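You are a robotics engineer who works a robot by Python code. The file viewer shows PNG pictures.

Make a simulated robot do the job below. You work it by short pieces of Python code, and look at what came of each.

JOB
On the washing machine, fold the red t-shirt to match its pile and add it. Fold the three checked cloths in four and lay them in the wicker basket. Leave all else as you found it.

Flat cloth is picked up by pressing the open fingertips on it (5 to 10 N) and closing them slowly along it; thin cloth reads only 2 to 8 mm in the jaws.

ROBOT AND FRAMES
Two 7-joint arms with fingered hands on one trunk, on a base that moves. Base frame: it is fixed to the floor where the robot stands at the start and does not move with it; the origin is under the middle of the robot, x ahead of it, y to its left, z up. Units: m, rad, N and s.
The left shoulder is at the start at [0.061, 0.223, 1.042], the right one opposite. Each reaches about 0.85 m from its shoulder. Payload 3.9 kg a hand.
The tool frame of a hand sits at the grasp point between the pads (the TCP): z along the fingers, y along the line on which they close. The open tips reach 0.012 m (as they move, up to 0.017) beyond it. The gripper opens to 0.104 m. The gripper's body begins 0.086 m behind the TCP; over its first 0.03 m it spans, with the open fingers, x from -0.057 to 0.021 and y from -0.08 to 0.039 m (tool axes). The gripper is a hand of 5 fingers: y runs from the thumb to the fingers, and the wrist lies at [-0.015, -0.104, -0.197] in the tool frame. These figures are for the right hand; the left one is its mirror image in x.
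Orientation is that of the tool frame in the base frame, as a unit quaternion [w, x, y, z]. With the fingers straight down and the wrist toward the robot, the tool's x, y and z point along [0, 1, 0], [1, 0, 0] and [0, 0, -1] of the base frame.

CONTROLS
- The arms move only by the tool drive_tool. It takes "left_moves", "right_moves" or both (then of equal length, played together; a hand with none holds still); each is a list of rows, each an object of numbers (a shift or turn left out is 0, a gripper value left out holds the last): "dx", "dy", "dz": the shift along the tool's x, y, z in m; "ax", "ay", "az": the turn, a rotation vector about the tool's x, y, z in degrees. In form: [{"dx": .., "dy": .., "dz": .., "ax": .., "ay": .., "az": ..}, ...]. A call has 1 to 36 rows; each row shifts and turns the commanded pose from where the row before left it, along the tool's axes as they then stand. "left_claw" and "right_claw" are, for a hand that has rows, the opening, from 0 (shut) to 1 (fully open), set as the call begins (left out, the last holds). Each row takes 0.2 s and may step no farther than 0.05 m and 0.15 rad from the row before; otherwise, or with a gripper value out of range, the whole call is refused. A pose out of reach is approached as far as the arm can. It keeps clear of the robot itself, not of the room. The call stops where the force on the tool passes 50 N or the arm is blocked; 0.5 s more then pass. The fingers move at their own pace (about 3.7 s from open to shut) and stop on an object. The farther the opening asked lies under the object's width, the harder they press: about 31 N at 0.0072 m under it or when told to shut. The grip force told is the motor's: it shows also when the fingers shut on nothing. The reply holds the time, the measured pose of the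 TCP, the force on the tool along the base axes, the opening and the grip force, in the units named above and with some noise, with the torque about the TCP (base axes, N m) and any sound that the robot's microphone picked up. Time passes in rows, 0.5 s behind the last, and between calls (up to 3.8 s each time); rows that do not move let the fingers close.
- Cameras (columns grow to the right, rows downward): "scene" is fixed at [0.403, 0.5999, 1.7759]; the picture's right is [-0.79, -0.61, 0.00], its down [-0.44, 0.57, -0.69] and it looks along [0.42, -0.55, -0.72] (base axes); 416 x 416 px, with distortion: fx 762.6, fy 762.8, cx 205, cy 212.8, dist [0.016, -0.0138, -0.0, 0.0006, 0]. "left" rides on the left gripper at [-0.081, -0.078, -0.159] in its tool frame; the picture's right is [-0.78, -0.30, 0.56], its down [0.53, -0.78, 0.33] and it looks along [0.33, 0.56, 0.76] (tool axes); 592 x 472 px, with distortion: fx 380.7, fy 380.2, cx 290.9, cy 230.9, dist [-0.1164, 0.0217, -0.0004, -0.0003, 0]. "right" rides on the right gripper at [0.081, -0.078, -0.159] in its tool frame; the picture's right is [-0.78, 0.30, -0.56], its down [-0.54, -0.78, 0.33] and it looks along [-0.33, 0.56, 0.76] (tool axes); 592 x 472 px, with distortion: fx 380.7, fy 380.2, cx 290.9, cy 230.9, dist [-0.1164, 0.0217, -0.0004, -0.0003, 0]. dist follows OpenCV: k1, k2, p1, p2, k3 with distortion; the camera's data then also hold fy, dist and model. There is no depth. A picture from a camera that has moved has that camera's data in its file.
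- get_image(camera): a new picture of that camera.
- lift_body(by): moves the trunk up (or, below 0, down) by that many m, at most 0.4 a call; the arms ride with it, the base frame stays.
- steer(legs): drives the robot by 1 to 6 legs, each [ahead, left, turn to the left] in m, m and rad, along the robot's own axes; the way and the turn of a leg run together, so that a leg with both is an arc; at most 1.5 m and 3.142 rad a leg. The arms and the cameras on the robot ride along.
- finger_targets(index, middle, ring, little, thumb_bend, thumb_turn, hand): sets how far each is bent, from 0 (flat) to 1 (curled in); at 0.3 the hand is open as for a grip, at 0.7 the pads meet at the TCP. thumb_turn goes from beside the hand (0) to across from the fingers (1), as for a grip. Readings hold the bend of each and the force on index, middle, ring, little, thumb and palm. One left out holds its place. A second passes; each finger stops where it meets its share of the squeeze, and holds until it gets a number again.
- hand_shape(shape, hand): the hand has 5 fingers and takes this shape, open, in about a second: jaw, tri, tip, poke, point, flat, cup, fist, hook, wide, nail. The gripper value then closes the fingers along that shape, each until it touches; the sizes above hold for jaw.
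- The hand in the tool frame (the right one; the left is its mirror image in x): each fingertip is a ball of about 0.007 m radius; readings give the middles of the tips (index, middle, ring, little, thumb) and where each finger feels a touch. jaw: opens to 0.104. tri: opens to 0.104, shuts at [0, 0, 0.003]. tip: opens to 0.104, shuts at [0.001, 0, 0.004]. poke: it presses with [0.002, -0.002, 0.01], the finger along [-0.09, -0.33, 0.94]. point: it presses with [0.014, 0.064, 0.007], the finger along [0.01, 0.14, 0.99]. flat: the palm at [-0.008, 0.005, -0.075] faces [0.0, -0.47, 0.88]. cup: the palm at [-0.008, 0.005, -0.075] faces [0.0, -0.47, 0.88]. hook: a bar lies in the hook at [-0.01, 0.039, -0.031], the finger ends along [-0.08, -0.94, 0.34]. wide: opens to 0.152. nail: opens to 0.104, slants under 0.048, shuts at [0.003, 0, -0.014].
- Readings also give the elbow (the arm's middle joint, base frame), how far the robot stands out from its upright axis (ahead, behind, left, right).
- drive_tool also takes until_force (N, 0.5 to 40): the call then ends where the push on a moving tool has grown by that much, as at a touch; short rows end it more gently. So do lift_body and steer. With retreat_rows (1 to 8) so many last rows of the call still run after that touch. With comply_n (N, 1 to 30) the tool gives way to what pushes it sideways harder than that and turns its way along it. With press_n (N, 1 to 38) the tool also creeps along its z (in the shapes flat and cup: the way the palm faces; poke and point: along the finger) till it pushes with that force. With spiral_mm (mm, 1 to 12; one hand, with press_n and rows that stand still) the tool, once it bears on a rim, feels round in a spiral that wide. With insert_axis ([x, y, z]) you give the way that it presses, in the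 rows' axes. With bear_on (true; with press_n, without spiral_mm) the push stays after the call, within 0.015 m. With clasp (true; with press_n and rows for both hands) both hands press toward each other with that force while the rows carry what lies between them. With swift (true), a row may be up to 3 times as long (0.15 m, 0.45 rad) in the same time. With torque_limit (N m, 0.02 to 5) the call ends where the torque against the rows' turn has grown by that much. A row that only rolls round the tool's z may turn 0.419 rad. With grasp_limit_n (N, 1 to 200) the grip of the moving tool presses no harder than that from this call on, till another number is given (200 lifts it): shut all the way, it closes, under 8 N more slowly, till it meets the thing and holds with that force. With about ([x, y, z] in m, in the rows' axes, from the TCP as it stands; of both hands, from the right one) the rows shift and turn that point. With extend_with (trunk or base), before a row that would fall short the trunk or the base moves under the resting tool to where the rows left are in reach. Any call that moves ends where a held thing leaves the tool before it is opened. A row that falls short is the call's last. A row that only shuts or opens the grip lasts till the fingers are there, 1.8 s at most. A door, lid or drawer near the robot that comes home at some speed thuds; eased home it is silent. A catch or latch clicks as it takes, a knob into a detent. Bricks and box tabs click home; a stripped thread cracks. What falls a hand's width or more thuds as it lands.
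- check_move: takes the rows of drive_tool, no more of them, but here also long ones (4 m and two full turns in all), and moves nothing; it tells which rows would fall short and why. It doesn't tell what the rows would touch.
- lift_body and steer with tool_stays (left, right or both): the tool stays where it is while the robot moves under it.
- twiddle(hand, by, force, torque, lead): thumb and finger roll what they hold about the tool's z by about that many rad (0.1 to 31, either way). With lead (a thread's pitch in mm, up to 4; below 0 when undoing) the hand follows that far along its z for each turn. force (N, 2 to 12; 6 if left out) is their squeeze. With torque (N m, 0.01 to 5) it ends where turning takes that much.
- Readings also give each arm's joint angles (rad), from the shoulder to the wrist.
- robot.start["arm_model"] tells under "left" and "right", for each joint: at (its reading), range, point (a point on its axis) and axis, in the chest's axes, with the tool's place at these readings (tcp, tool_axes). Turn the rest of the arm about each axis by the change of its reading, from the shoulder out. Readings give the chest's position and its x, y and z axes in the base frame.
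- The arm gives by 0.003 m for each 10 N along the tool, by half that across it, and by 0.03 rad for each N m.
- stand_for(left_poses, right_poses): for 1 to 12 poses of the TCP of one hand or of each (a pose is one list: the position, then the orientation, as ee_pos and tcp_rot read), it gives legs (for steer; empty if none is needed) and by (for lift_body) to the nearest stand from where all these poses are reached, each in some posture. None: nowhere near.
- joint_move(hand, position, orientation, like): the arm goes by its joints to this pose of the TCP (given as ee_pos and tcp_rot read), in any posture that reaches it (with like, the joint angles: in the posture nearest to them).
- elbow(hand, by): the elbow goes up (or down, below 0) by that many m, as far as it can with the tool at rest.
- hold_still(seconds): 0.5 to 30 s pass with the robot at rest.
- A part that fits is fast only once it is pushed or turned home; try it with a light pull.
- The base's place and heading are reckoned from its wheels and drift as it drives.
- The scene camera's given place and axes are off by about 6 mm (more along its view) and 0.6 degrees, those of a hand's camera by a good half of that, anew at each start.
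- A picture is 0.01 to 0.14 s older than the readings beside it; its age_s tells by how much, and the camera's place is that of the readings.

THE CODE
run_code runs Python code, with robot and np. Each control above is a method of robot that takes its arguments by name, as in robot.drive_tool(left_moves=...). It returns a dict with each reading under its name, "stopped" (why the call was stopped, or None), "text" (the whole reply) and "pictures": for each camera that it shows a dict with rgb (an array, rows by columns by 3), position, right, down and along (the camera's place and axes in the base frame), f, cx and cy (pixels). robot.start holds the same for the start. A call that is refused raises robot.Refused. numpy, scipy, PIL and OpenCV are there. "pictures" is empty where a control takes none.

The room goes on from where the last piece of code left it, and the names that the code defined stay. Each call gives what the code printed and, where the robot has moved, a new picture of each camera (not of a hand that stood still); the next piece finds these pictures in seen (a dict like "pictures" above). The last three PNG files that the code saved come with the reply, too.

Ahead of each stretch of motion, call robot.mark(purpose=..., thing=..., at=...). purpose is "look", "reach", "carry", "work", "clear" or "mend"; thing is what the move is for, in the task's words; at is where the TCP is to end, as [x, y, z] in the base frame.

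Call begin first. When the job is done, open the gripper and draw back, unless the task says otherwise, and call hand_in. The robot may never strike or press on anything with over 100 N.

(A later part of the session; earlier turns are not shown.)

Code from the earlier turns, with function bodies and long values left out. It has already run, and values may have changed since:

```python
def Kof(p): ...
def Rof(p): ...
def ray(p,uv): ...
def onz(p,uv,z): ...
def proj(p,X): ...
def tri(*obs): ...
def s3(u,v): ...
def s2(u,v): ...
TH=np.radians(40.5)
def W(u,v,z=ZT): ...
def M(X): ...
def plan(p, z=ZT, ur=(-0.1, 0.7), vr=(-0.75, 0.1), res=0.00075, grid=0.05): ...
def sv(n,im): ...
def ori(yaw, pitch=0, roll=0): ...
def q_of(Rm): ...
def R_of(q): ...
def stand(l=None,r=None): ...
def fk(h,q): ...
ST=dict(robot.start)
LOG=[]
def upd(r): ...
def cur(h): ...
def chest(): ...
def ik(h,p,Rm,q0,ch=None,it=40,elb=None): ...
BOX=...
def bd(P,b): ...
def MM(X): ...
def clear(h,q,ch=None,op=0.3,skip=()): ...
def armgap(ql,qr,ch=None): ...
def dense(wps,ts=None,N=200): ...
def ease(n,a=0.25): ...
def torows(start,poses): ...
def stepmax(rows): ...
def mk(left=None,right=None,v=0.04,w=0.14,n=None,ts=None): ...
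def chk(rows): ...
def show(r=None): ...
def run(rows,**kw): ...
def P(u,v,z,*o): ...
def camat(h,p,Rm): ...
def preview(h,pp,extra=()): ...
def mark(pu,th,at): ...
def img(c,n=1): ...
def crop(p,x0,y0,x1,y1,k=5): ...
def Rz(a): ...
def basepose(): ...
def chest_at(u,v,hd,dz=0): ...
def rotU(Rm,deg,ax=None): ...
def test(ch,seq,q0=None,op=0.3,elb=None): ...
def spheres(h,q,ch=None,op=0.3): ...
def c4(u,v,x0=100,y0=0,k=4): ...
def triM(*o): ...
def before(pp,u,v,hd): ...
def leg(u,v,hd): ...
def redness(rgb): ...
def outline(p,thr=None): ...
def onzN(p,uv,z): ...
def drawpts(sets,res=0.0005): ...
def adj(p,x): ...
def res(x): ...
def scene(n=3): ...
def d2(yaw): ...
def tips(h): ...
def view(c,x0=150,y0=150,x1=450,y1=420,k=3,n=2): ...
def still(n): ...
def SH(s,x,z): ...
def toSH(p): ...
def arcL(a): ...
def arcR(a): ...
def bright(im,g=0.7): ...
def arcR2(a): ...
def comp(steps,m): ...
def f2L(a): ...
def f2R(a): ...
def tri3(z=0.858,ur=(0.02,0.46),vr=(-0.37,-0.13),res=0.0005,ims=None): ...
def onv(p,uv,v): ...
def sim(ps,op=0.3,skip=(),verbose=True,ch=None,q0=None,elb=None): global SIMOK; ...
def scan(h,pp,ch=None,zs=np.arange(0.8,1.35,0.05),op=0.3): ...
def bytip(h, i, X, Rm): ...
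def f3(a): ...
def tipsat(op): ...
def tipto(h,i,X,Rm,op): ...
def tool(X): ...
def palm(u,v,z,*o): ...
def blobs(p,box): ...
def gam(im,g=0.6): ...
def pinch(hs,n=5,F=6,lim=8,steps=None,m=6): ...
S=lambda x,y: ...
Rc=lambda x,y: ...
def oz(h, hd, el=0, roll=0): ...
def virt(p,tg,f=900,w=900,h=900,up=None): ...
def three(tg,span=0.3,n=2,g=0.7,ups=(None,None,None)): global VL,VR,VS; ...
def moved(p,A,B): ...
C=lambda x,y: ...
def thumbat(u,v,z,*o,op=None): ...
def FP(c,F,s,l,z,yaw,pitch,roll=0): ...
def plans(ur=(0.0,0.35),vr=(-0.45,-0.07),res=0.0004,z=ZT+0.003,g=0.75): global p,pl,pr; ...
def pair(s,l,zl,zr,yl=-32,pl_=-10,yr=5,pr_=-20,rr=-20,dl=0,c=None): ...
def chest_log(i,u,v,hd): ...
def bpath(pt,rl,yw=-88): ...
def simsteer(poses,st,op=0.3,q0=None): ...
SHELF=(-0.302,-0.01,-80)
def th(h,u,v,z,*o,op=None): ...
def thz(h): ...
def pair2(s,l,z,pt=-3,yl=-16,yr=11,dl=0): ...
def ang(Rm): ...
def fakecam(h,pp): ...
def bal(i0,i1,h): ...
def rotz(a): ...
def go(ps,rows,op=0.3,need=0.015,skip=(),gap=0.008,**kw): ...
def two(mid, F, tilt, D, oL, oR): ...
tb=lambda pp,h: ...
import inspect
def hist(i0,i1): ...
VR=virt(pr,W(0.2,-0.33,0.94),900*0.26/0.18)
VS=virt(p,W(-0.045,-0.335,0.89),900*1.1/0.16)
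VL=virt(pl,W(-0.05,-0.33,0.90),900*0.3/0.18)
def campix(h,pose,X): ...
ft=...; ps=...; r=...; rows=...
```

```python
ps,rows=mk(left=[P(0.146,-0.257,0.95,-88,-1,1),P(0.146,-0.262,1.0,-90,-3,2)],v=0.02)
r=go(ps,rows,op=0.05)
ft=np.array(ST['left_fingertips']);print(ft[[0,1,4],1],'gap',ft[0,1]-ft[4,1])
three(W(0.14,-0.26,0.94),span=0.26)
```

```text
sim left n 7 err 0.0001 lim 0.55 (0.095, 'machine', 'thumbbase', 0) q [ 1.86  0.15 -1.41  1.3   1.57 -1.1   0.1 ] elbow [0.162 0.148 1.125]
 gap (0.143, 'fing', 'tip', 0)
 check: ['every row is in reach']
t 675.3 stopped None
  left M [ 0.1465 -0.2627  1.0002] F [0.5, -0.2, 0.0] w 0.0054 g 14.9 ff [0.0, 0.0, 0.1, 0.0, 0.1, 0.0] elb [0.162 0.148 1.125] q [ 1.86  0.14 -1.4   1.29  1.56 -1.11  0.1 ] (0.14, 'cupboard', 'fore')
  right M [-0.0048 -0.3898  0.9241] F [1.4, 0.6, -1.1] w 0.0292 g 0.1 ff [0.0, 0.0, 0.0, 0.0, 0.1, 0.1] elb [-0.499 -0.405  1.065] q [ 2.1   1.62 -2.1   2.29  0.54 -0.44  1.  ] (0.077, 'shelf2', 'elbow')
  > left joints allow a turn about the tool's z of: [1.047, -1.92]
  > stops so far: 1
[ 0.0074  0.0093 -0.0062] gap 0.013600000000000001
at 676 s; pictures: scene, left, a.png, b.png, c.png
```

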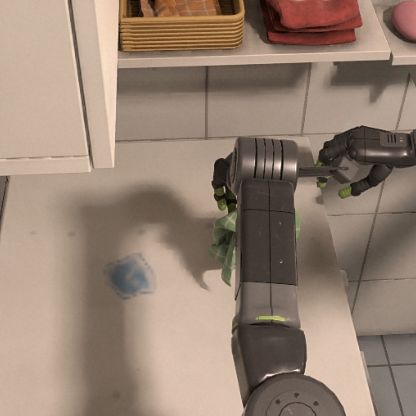

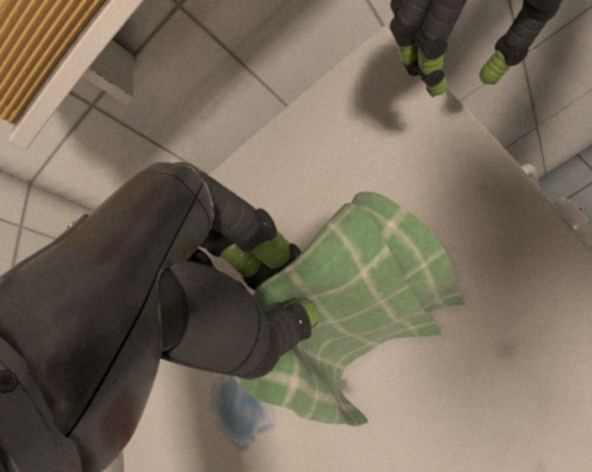

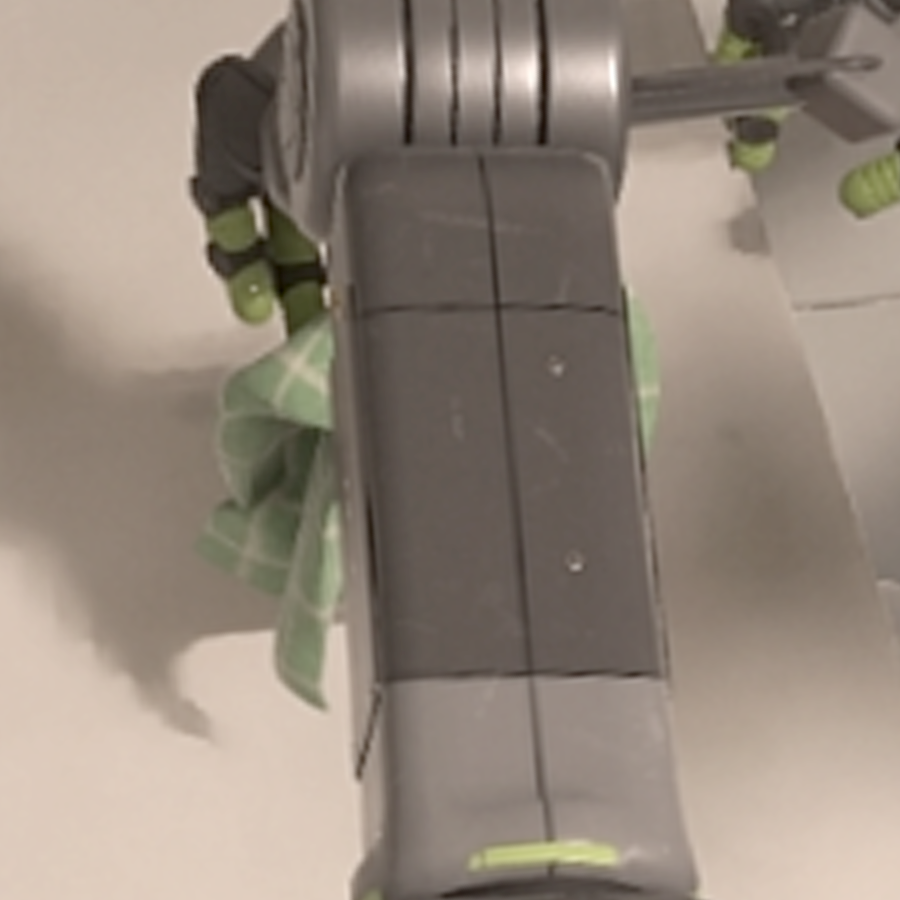

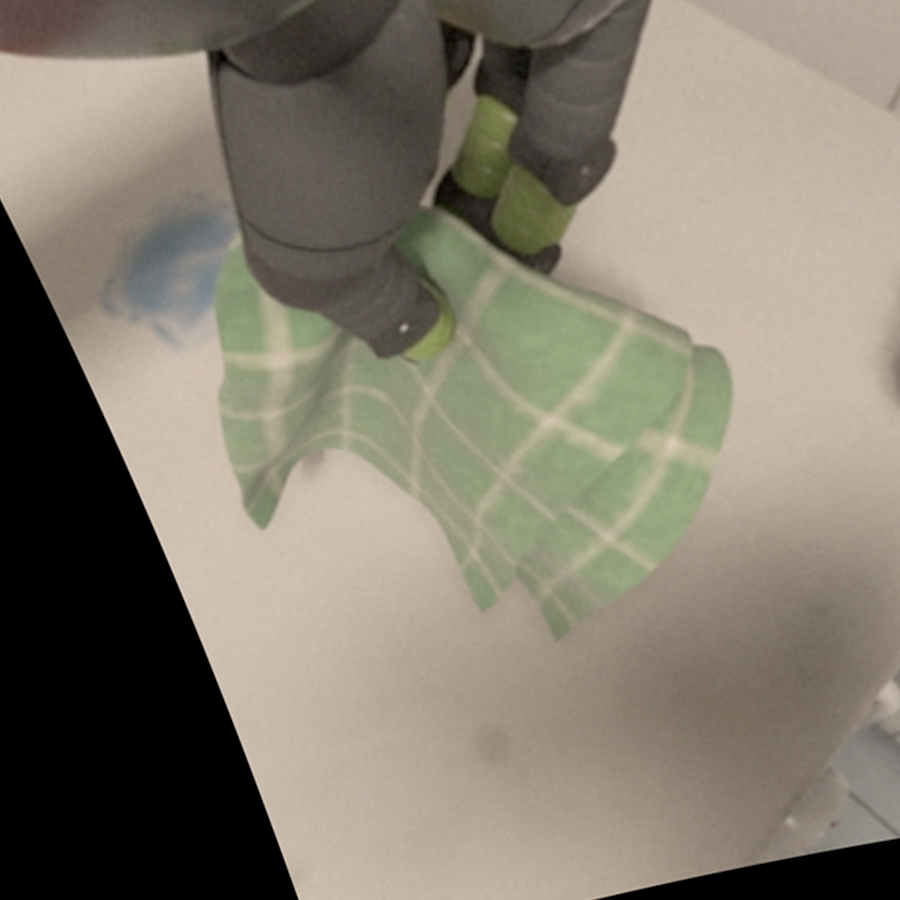

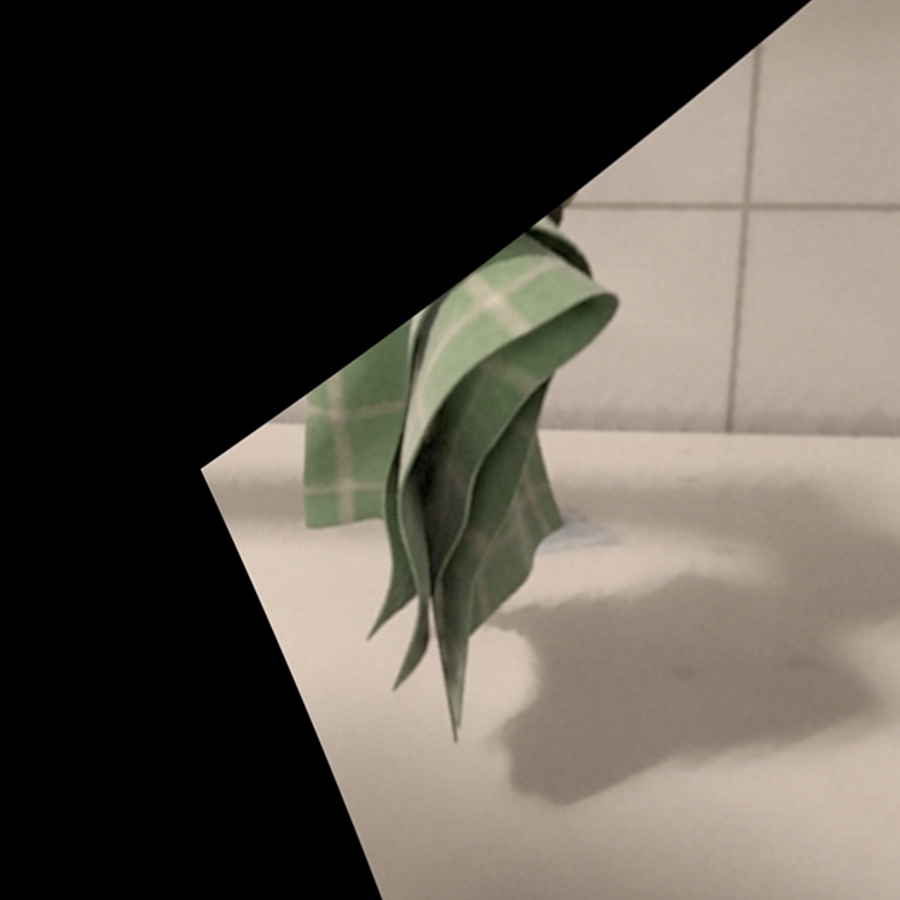

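```python
print(triM((VL,(485,610)),(VR,(368,640))),triM((VL,(557,640)),(VR,(393,690))),triM((VL,(263,529)),(VR,(306,527)),(VS,(325,708))))
print(triM((VS,(197,545)),(VR,(563,525))))
def rayM(v,xy):
    d=np.array(v['along'])+np.array(v['right'])*(xy[0]-v['cx'])/v['f']+np.array(v['down'])*(xy[1]-v['cy'])/v['f']
    o=M(np.array(v['position']));return o,M(np.array(v['position'])+d)-o
o,d=rayM(VR,(457,742))
for u in(0.08,0.09,0.1,0.11,0.12): print(np.round(o+d*(u-o[0])/d[0],3), round(np.linalg.norm(o+d*(u-o[0])/d[0]-np.array([0.146,-0.263,0.995])),3))
```

```text
(array([ 0.1077, -0.2421,  0.8956]), [0.0019, 0.0019]) (array([ 0.0856, -0.2519,  0.893 ]), [0.0018, 0.0018]) (array([ 0.1824, -0.2084,  0.8975]), [0.0047, 0.0032, 0.0035])
(array([ 0.2146, -0.2907,  0.8874]), [0.0071, 0.0071])
[ 0.08  -0.267  0.882] 0.131
[ 0.09  -0.266  0.876] 0.132
[ 0.1   -0.265  0.87 ] 0.134
[ 0.11  -0.264  0.864] 0.136
[ 0.12  -0.264  0.858] 0.14
at 676 s; pictures: none, as the robot has not moved
```

```python
mark('carry','green checked cloth',W(0.238,-0.65,1.15))
ps,rows=mk(left=[P(0.145,-0.295,1.15,-95,-12,5)],v=0.025)
r=go(ps,rows,op=0.05)
print(basepose(),SHELF,leg(*SHELF))
```

```text
sim left n 8 err 0.0001 lim 0.42 (0.105, 'cupboard', 'fore', 5) q [ 2.04  0.02 -1.23  0.98  1.69 -1.17 -0.13] elbow [0.129 0.117 1.185]
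 gap (0.155, 'tip', 'fing', 0)
 check: ['every row is in reach']
t 677.7 stopped None
  left M [ 0.1445 -0.2943  1.1499] F [0.4, -0.5, -0.4] w 0.0051 g 13.8 ff [0.0, 0.0, 0.0, 0.1, 0.0, 0.1] elb [0.132 0.119 1.181] q [ 2.06  0.02 -1.22  0.99  1.68 -1.19 -0.12] (0.107, 'cupboard', 'fore')
  right M [-0.0048 -0.3896  0.9242] F [1.1, 0.7, -1.1] w 0.0292 g 0.1 ff [0.1, 0.0, 0.1, 0.1, 0.1, 0.1] elb [-0.5   -0.404  1.055] q [ 2.17  1.63 -2.13  2.31  0.61 -0.45  0.94] (0.077, 'shelf2', 'elbow')
  > left joints allow a turn about the tool's z of: [0.524, -1.571]
  > stops so far: 1
(array([ 0.241 , -0.0424,  0.    ]), 0.21) (-0.302, -0.01, -80) [0.08704674697595859, -0.0866465841815966, -0.8994050545377601]
(poses, st, op=0.3, q0=None)
at 678 s; pictures: scene, left
```

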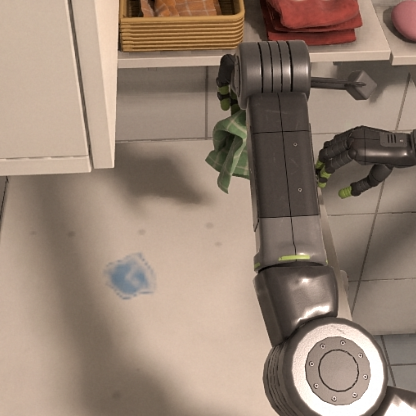

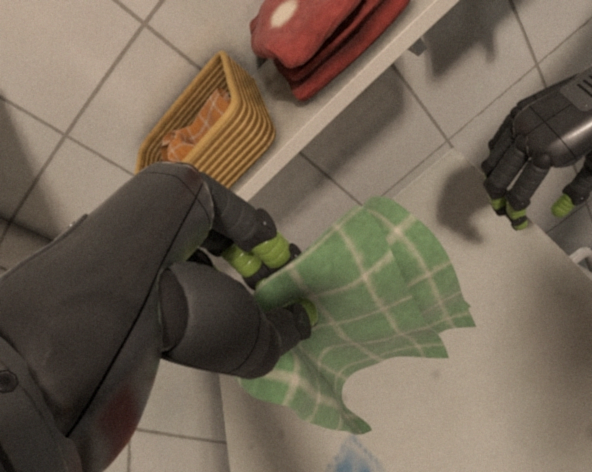

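```python
for h in('left','right'): print(h,np.round(LOG[170][h+'_joint angles'],2),np.round(ST[h+'_joint angles'],2))
print(LOG[170]['robot x, y, heading'],ST['robot x, y, heading'],LOG[171]['robot x, y, heading'])
dq=max(np.abs(np.array(LOG[170][h+'_joint angles'])-ST[h+'_joint angles']).max() for h in('left','right'))
print(dq)
if dq<0.15:
    r=upd(robot.steer(legs=[leg(*SHELF)],tool_stays='both'));show(r);print(ST['robot x, y, heading'])
```

```text
left [ 2.13  0.04 -1.4   0.99  1.86 -1.09 -0.14] [ 2.06  0.02 -1.22  0.99  1.68 -1.19 -0.12]
right [ 1.47  1.61 -1.46  2.29  0.58 -0.41  0.99] [ 2.17  1.63 -2.13  2.31  0.61 -0.45  0.94]
[0.2409, -0.0403, 0.199] [0.241, -0.0424, 0.21] [0.3042, -0.1461, -0.678]
0.7039999999999997
at 678 s; pictures: none, as the robot has not moved
```

```python
for i in range(100,180):
    a,b=LOG[i-1],LOG[i]
    if np.abs(np.array(a['robot x, y, heading'])-b['robot x, y, heading']).max()>0.05:
        print(i,a['robot x, y, heading'],b['robot x, y, heading'])
        for r_ in(a,b): print('   ',np.round(r_['right_joint angles'],2),np.round(M(np.array(r_['right_elbow'])),3),np.round(r_['left_joint angles'],2),np.round(M(np.array(r_['left_elbow'])),3))
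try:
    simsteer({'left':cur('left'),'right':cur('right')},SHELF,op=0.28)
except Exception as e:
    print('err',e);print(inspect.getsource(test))
```

```text
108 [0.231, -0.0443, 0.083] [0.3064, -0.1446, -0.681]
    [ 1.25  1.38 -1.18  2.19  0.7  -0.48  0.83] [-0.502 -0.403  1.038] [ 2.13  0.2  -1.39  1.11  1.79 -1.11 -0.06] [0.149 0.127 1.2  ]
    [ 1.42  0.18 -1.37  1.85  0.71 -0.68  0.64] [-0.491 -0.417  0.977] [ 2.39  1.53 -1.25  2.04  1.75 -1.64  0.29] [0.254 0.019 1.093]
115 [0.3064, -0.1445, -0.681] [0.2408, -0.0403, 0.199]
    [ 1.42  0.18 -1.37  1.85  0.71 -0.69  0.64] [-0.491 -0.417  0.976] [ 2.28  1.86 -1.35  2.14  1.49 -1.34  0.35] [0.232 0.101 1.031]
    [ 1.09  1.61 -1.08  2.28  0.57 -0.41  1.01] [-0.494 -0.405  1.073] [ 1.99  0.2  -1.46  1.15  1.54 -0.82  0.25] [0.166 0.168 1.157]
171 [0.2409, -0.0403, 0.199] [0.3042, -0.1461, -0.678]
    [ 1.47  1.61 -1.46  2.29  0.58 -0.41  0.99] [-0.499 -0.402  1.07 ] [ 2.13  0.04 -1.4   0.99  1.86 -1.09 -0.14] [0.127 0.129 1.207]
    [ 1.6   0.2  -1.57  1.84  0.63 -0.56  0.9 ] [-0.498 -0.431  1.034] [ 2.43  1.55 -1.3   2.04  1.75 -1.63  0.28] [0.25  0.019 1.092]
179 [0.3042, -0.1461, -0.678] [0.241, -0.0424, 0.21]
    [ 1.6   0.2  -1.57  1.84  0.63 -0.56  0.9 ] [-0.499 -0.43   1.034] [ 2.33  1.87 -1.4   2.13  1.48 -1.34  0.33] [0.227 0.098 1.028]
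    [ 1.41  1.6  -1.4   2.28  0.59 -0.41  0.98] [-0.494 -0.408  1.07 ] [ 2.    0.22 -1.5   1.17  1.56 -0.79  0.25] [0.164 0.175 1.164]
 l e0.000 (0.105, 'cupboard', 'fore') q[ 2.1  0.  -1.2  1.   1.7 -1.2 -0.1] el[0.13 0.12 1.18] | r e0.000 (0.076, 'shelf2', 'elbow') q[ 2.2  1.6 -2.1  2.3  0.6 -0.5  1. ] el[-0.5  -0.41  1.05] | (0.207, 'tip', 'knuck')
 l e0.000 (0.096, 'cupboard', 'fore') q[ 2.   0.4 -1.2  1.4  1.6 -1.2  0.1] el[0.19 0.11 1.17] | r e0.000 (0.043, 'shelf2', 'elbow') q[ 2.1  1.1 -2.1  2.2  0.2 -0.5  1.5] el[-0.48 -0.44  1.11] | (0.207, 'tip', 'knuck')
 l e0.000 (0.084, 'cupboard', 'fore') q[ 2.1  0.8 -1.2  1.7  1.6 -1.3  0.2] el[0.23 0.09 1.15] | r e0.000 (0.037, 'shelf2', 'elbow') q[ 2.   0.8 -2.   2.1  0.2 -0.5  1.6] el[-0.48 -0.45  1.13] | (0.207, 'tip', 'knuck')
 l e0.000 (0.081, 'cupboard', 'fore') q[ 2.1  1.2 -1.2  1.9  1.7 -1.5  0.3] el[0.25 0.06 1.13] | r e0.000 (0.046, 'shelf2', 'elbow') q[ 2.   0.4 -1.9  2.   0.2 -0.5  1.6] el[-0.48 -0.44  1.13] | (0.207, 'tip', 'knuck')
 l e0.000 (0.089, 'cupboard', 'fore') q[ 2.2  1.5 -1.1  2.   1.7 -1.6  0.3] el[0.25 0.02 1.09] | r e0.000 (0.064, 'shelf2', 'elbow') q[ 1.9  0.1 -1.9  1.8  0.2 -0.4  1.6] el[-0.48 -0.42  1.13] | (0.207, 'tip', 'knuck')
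at 678 s; pictures: none, as the robot has not moved
```

```python
q=np.array(ST['right_joint angles'])
for dq in(0.5,0.25,-0.7):
    q0=q.copy();q0[0]+=dq;q0[2]-=dq
    print(dq)
    simsteer({'right':cur('right')},SHELF,op=0.28,q0={'right':q0,'left':ST['left_joint angles']})
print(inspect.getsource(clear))
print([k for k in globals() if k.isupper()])
```

```text
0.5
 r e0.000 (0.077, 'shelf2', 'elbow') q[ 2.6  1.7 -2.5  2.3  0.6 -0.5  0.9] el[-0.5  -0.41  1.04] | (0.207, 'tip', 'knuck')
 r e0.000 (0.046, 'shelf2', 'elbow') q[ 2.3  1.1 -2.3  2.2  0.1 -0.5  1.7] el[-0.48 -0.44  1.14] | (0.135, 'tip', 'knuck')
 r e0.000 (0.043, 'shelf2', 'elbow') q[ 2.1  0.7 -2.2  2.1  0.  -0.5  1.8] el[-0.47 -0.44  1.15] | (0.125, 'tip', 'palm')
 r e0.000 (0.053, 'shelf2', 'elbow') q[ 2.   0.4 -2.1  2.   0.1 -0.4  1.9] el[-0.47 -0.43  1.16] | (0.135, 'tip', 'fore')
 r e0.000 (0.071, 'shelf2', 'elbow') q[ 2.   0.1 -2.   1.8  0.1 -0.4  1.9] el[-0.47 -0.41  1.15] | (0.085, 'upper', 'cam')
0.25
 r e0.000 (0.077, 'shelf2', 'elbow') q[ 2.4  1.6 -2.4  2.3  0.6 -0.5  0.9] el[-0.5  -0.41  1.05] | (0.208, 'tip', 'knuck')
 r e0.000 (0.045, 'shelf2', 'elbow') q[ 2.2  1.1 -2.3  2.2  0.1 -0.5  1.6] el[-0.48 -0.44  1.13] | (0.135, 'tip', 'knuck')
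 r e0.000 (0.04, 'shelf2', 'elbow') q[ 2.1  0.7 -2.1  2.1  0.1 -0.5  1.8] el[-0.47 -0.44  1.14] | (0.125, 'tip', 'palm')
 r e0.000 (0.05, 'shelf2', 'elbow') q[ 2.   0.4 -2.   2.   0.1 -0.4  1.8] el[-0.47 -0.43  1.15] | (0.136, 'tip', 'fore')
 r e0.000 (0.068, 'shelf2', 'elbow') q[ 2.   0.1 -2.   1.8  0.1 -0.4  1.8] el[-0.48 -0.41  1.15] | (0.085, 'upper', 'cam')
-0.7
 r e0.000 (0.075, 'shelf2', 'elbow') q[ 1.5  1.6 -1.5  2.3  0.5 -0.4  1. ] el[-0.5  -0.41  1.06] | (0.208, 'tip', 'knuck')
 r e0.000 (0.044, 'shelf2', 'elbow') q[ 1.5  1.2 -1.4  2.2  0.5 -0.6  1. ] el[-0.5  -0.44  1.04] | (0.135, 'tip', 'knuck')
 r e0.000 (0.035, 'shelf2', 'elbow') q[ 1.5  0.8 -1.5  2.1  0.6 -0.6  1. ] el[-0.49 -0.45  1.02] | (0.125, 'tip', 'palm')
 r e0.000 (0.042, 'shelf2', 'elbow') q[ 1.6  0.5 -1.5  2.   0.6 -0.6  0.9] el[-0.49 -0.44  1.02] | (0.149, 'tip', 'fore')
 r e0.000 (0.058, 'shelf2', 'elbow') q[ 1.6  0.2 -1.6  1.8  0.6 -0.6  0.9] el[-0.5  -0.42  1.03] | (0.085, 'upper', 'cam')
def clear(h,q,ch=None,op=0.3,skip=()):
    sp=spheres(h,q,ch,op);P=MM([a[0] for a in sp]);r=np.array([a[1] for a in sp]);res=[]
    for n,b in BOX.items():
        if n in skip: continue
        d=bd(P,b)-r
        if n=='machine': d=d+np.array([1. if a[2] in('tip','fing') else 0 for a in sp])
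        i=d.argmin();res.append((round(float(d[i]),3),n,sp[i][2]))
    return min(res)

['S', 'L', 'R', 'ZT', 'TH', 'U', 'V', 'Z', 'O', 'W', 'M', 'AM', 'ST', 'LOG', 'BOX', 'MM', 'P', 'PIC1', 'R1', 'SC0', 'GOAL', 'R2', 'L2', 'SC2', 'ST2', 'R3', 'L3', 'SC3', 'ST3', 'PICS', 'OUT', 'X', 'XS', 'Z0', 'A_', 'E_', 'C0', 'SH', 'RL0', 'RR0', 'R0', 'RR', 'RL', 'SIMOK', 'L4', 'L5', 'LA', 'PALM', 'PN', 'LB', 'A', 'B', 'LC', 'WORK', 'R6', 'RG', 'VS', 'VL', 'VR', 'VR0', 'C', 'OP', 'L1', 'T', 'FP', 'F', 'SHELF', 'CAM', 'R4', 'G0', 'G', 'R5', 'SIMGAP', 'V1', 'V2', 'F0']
at 678 s; pictures: none, as the robot has not moved
```

```python
print({k:np.round(v,3).tolist() for k,v in BOX.items()})
r=upd(robot.steer(legs=[leg(*SHELF)],tool_stays='both'));show(r);print(ST['robot x, y, heading'])
ft=np.array(ST['left_fingertips']);print(ft[[0,1,4],1],'gap',ft[0,1]-ft[4,1])
```

```text
{'machine': [[0.0, -0.59, 0.0], [0.55, 0.0, 0.846]], 'rwall': [[-3.0, -2.0, 0.0], [3.0, -0.72, 3.0]], 'bwall': [[0.575, -3.0, 0.0], [2.0, 3.0, 3.0]], 'shelf1': [[-0.088, -0.72, 1.075], [0.36, -0.502, 1.097]], 'pile': [[-0.05, -0.72, 1.09], [0.11, -0.505, 1.17]], 'shelf2': [[-0.8, -0.72, 1.02], [-0.11, -0.555, 1.15]], 'cupboard': [[0.31, -0.72, 1.3], [0.6, 0.01, 2.0]], 'sink': [[0.14, 0.18, 0.0], [0.6, 0.9, 0.88]], 'bk_room': [[0.142, -0.525, 1.095], [0.335, -0.512, 1.16]], 'bk_wall': [[0.142, -0.708, 1.095], [0.335, -0.695, 1.16]], 'bk_near': [[0.138, -0.708, 1.095], [0.15, -0.512, 1.16]], 'bk_far': [[0.325, -0.708, 1.095], [0.338, -0.512, 1.16]]}
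t 686.8 stopped None
  left M [ 0.1324 -0.309   1.1499] F [0.0, -0.6, 0.0] w 0.0051 g 14.0 ff [0.1, 0.0, 0.1, 0.0, 0.1, 0.1] elb [ 0.249 -0.006  1.086] q [ 2.2   1.54 -1.03  2.03  1.75 -1.66  0.28] (0.091, 'cupboard', 'fore')
  right M [-0.0203 -0.3989  0.9243] F [1.3, -0.6, -0.5] w 0.0292 g 0.0 ff [0.0, 0.0, 0.0, 0.0, 0.1, 0.0] elb [-0.506 -0.417  1.11 ] q [ 1.87  0.15 -1.83  1.84  0.33 -0.43  1.46] (0.067, 'shelf2', 'elbow')
  > stops so far: 1
[0.2976, -0.1461, -0.728]
[ 0.0074  0.0093 -0.0062] gap 0.013600000000000001
at 687 s; pictures: scene, right, left
```

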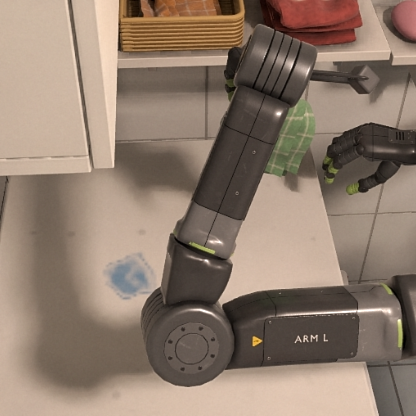

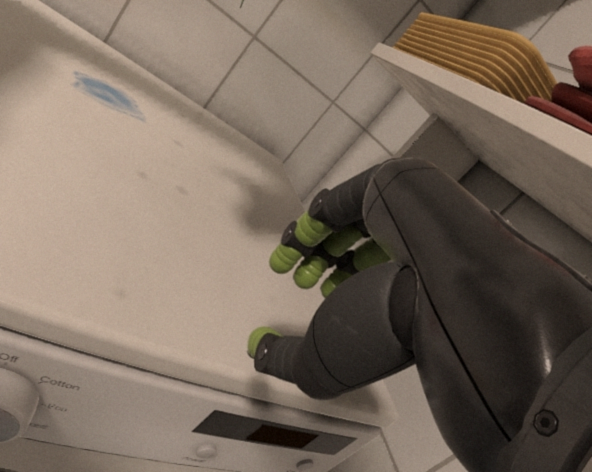

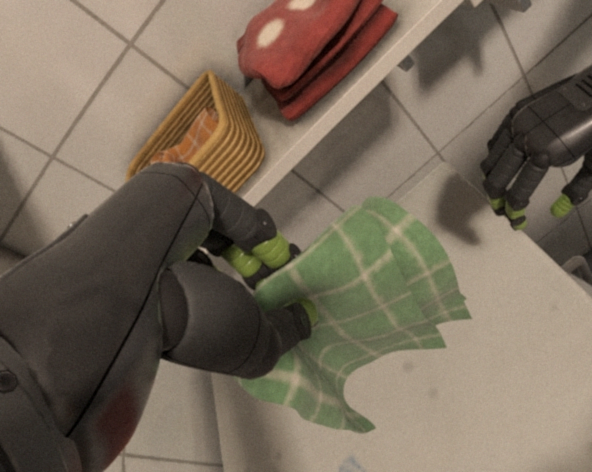

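```python
print(r['text'][:1500])
b,t=basepose();print(M(b),np.degrees(t-TH))
from PIL import Image,ImageDraw
def overlay(v,pts,name,g=0.8,segs=()):
    im=Image.fromarray(np.ascontiguousarray(bright(v['rgb'],g)).astype(np.uint8));d=ImageDraw.Draw(im)
    for a,b_ in segs:
        q=proj(v,np.array([W(*a),W(*b_)]));d.line([tuple(q[0]),tuple(q[1])],fill=(0,255,255),width=1)
    for X in pts:
        x,y=proj(v,W(*X))[0];d.ellipse([x-3,y-3,x+3,y+3],outline=(255,0,255))
    im.save(name)
p=scene(3);pl=img('left',2);pr=img('right',2)
segs=[((0,0,0.85),(0,-0.59,0.85)),((0,-0.59,0.85),(0.54,-0.59,0.85)),((0.54,-0.59,0.85),(0.54,-0.1,0.85)),((-0.088,-0.503,1.095),(0.36,-0.503,1.095)),
 ((0.148,-0.53,1.158),(0.32,-0.53,1.158)),((0.32,-0.53,1.158),(0.32,-0.70,1.158)),((0.32,-0.70,1.158),(0.148,-0.70,1.158)),((0.148,-0.70,1.158),(0.148,-0.53,1.158))]
VS=virt(p,W(0.1,-0.42,1.02),900*1.2/0.55);overlay(VS,list(tips('right'))+list(tips('left')),'a.png',segs=segs)
VL=virt(pl,W(0.1,-0.55,1.05),900*0.4/0.5);overlay(VL,list(tips('right')),'b.png',segs=segs)
VR=virt(pr,W(0.15,-0.5,0.95),900*0.4/0.6);overlay(VR,[],'c.png',segs=segs)
```

```text
time_s: 686.8
left_ee_pos: [0.8274, -0.089, 1.1499]
left_tcp_rot: [0.089, 0.951, 0.288, 0.073]
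left_wrist_force: [0.0, -0.6, 0.0]
left_wrist_torque: [0.08, -0.01, 0.0]
left_gripper_width: 0.0051
left_grasp_force: 14.0
left_shape: jaw
left_bend: [0.7, 0.69, 0.71, 0.71, 0.68, 1.0]
left_finger forces: [0.1, 0.0, 0.1, 0.0, 0.1, 0.1]
left_fingertips: [[-0.0065, 0.0074, 0.0043], [0.0107, 0.0093, 0.0051], [0.0265, 0.0028, 0.0007], [0.043, 0.0053, -0.012], [-0.0008, -0.0062, 0.0008]]
left_joint angles: [2.196, 1.541, -1.026, 2.033, 1.749, -1.662, 0.279]
left_elbow: [0.719, 0.217, 1.086]
right_ee_pos: [0.7696, -0.2565, 0.9243]
right_tcp_rot: [0.146, 0.492, 0.822, 0.247]
right_wrist_force: [1.3, -0.6, -0.5]
right_wrist_torque: [0.08, 0.03, 0.2]
right_gripper_width: 0.0292
right_grasp_force: 0.0
right_shape: jaw
right_bend: [0.59, 0.59, 0.59, 0.59, 0.59, 1.0]
right_finger forces: [0.0, 0.0, 0.0, 0.0, 0.1, 0.0]
right_fingertips: [[0.0065, 0.0221, 0.0037], [-0.0113, 0.0214, 0.0038], [-0.0272, 0.0218, 0.0], [-0.0415, 0.0237, -0.0121], [-0.0003, -0.0221, 0.0025]]
right_joint angles: [1.874, 0.154, -1.829, 1.845, 0.333, -0.426, 1.461]
right_elbow: [0.412, -0.586, 1.11]
trunk travel left (down, up): [-0.188, 0.204]
robot x, y, heading: [0.2976, -0.1461, -0.728]
stands out: [0.48, 0.42, 0.62, 0.31]
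chest position: [0.3121, -0.1538, 1.0701]
chest axes: [[0.7379, -0.6581, -0.1495], [0.6654, 0.7465, -0.0023], [0.1131, -0.0978, 0.9888]]
stops so far: 1
[-0.3075 -0.0084  0.    ] -82.21132748552392
at 688 s; pictures: a.png, b.png, c.png
```

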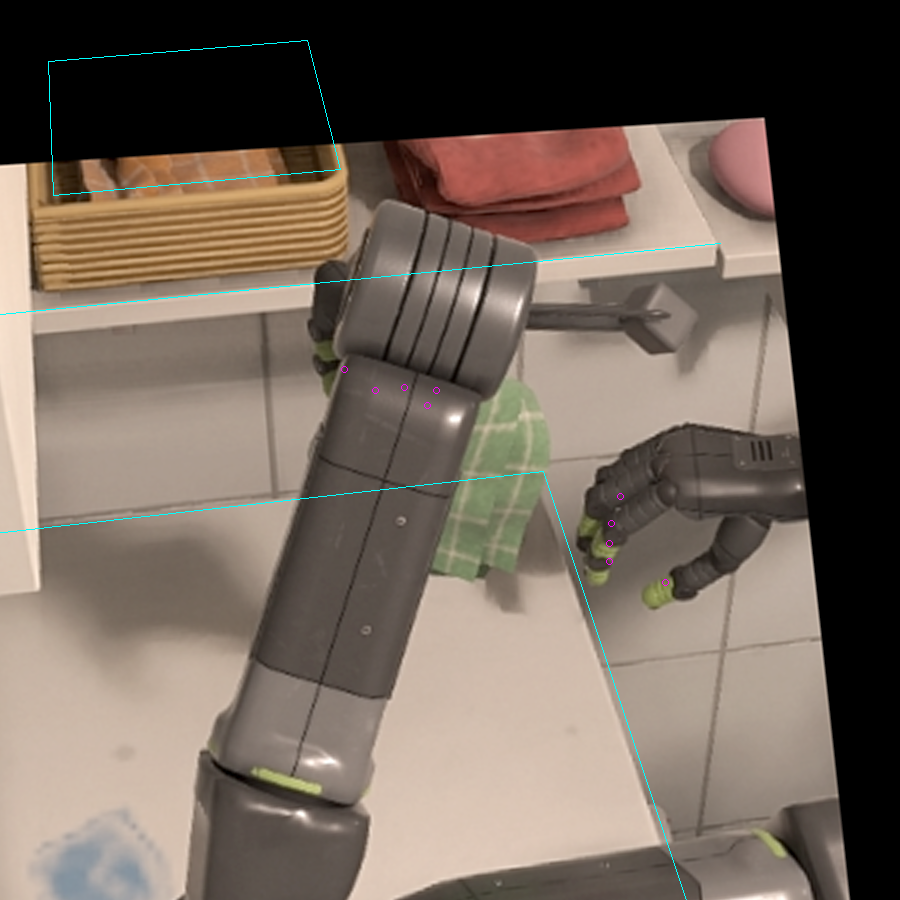

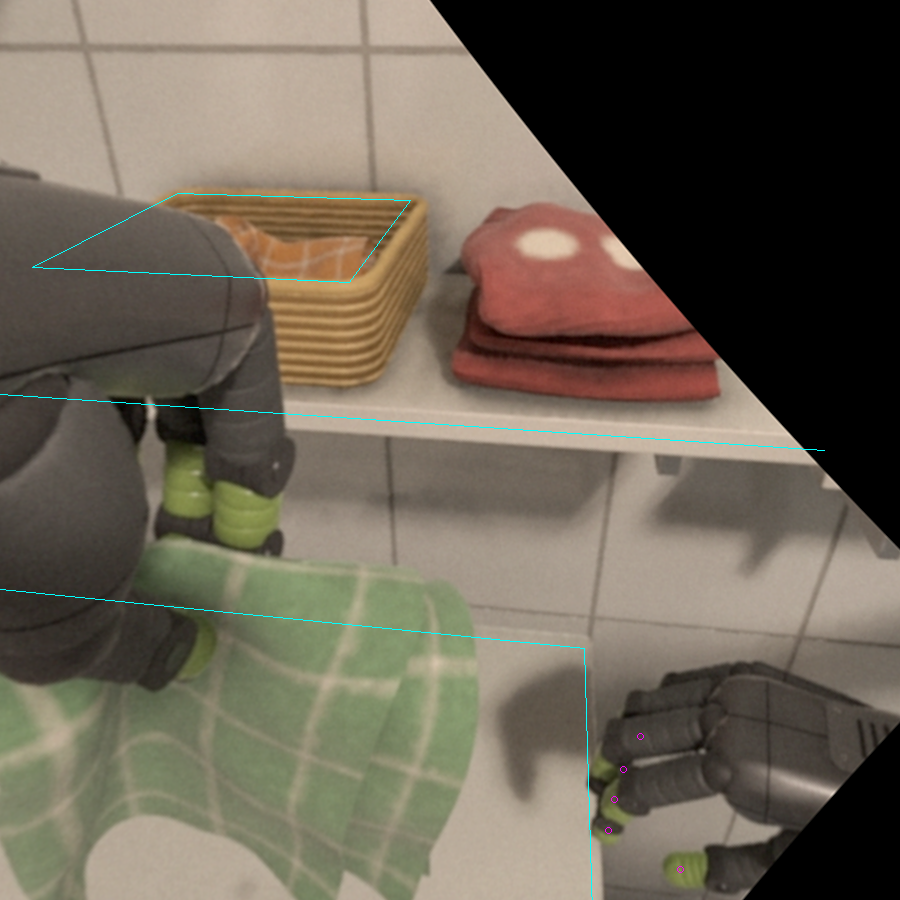

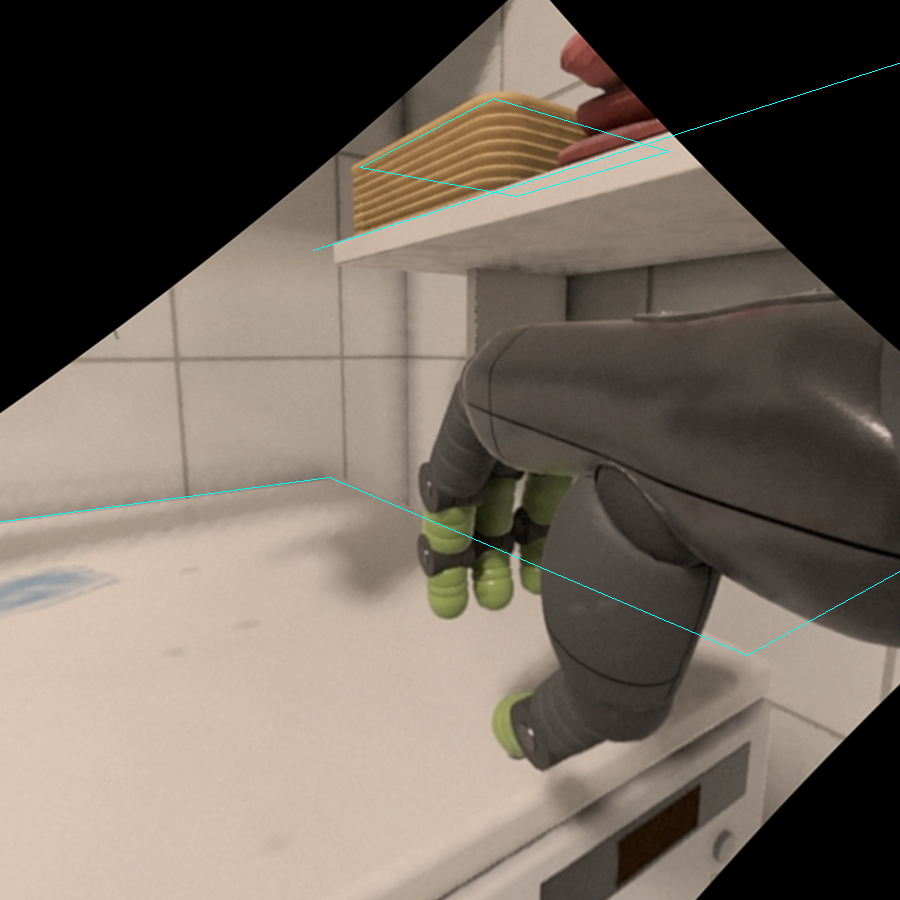

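```python
ps,rows=mk(left=[P(0.195,-0.375,1.215,-92,-11,8),P(0.228,-0.445,1.232,-90,-10,8)],v=0.022)
print(len(rows['left']))
r=go(ps,rows,op=0.05)
ft=np.array(ST['left_fingertips']);print(ft[[0,1,4],1],'gap',ft[0,1]-ft[4,1])
p=scene(3);pl=img('left',2);pr=img('right',2)
VS=virt(p,W(0.22,-0.48,1.16),900*1.15/0.36);overlay(VS,list(tips('left')),'a.png',segs=segs)
VL=virt(pl,W(0.22,-0.55,1.14),900*0.3/0.34);overlay(VL,[],'b.png',segs=segs)
```

```text
12
 sim left n 12 err 0.0001 lim 0.22 (0.034, 'cupboard', 'knuck', 11) q [ 2.25  1.07 -1.1   1.28  1.36 -1.73 -0.02] elbow [ 0.221 -0.136  1.159]
 gap (0.205, 'upper', 'cam', 11)
 check: ['every row is in reach']
t 691.4 stopped None
  left M [ 0.2255 -0.4449  1.2327] F [-0.2, -0.5, 0.1] w 0.0051 g 14.3 ff [0.1, 0.0, 0.0, 0.0, 0.0, 0.0] elb [ 0.218 -0.135  1.161] q [ 2.26  1.07 -1.1   1.29  1.36 -1.74 -0.  ] (0.036, 'cupboard', 'knuck')
  right M [-0.0203 -0.3987  0.9245] F [1.2, -0.7, -0.7] w 0.0292 g 0.2 ff [0.1, 0.0, 0.0, 0.0, 0.0, 0.0] elb [-0.506 -0.417  1.111] q [ 1.87  0.15 -1.83  1.85  0.33 -0.43  1.46] (0.066, 'shelf2', 'elbow')
  > left joints allow a turn about the tool's z of: [1.047, -2.094]
  > stops so far: 1
[ 0.0074  0.0093 -0.0062] gap 0.013600000000000001
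at 692 s; pictures: scene, left, a.png, b.png
```

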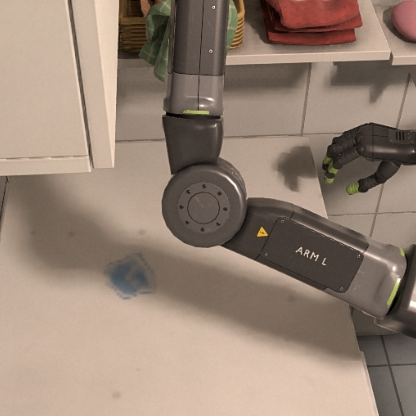

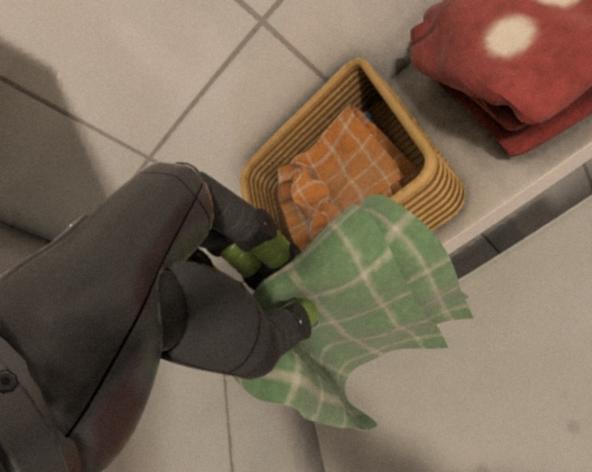

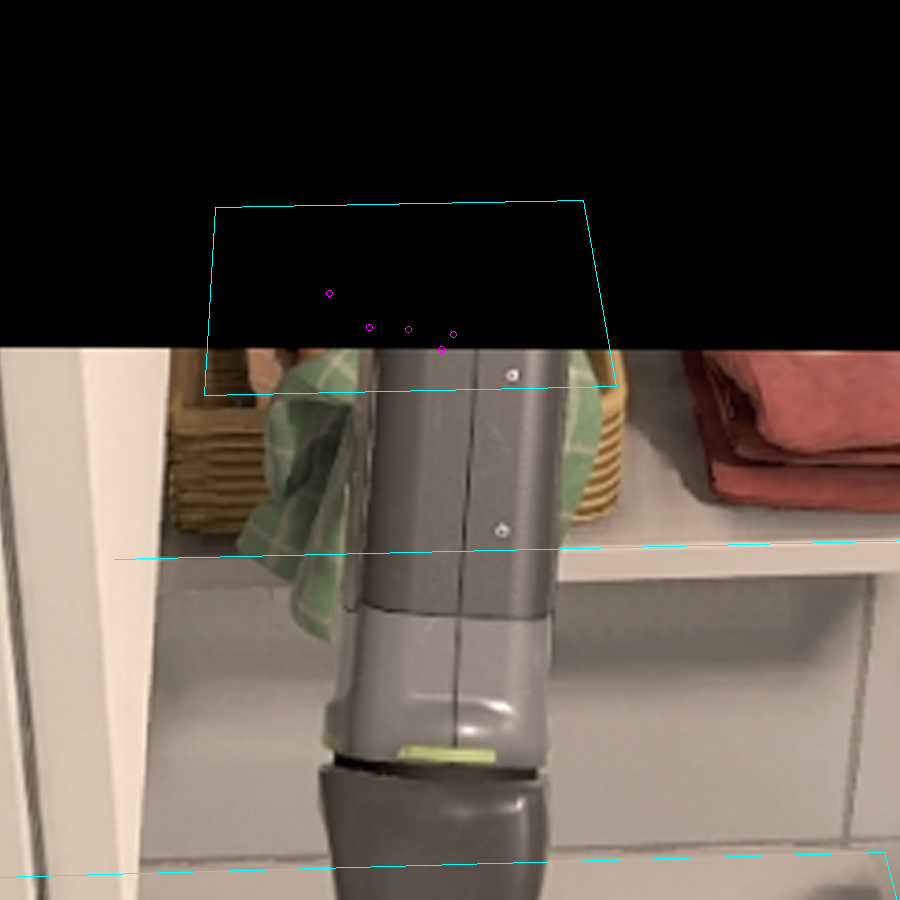

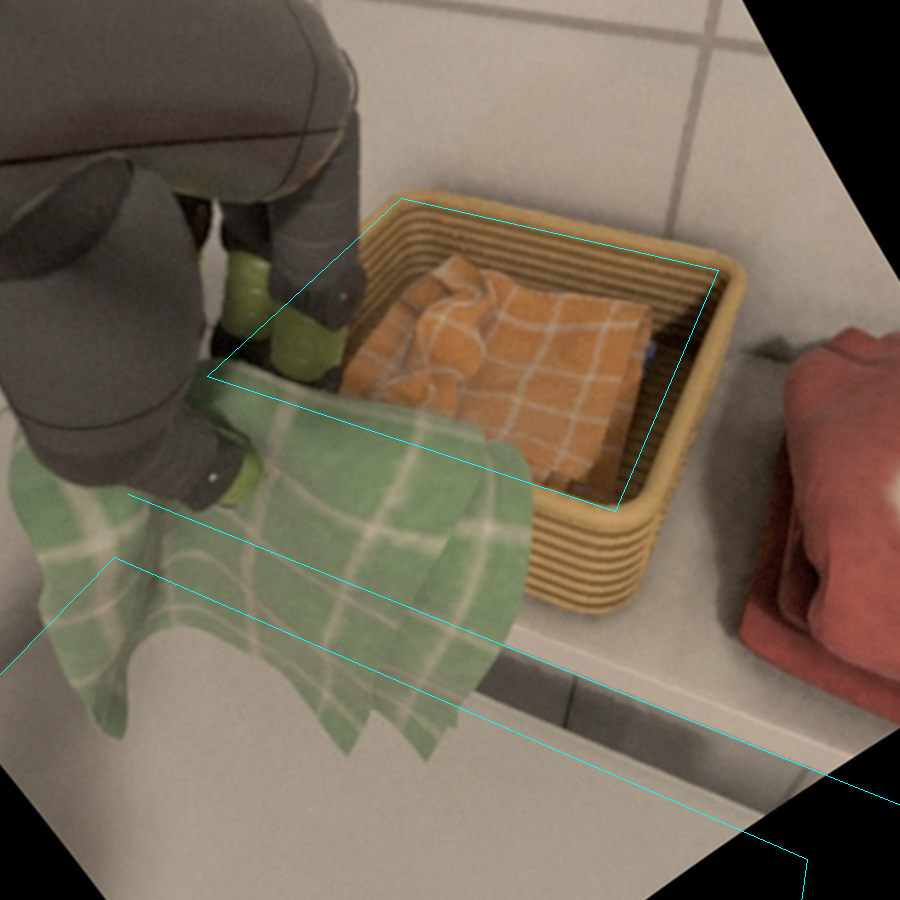

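```python
ps,rows=mk(left=[P(0.236,-0.535,1.223,-90,-12,8),P(0.239,-0.60,1.202,-90,-14,7),P(0.239,-0.645,1.18,-90,-14,7),P(0.239,-0.66,1.165,-90,-14,6)],v=0.014,ts=[0,3,5.2,7,8])
print(len(rows['left']))
r=go(ps,rows,op=0.05,need=0.008)
if r:
    ft=np.array(ST['left_fingertips']);print(ft[[0,1,4],1],'gap',ft[0,1]-ft[4,1])
    p=scene(3);pl=img('left',2)
    VS=virt(p,W(0.23,-0.53,1.16),900*1.15/0.3);overlay(VS,[],'a.png',segs=segs)
    VL=virt(pl,W(0.22,-0.61,1.14),900*0.2/0.28);overlay(VL,[],'b.png',segs=segs)
```

```text
23
 sim left n 23 err 0.0002 lim 0.24 (0.018, 'bk_wall', 'tip', 22) q [ 2.14  0.51 -1.13  0.27  1.29 -1.23 -0.44] elbow [ 0.104 -0.275  1.192]
 gap (0.154, 'upper', 'cam', 22)
 check: ['every row is in reach']
t 697.4 stopped None
  left M [ 0.2399 -0.6599  1.1653] F [0.2, -0.2, 0.2] w 0.0051 g 14.0 ff [0.1, 0.0, 0.1, 0.0, 0.1, 0.1] elb [ 0.112 -0.271  1.186] q [ 2.12  0.55 -1.12  0.36  1.27 -1.24 -0.39] (0.01, 'bk_wall', 'tip')
  right M [-0.0201 -0.3986  0.9244] F [1.4, -0.3, -0.7] w 0.0292 g 0.0 ff [0.0, 0.0, 0.0, 0.0, 0.0, 0.1] elb [-0.506 -0.417  1.111] q [ 1.88  0.15 -1.83  1.85  0.33 -0.43  1.46] (0.066, 'shelf2', 'elbow')
  > left joints allow a turn about the tool's z of: [0.0, -1.222]
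  > stops so far: 1
[ 0.0074  0.0093 -0.0062] gap 0.013600000000000001
at 697 s; pictures: scene, left, a.png, b.png
```

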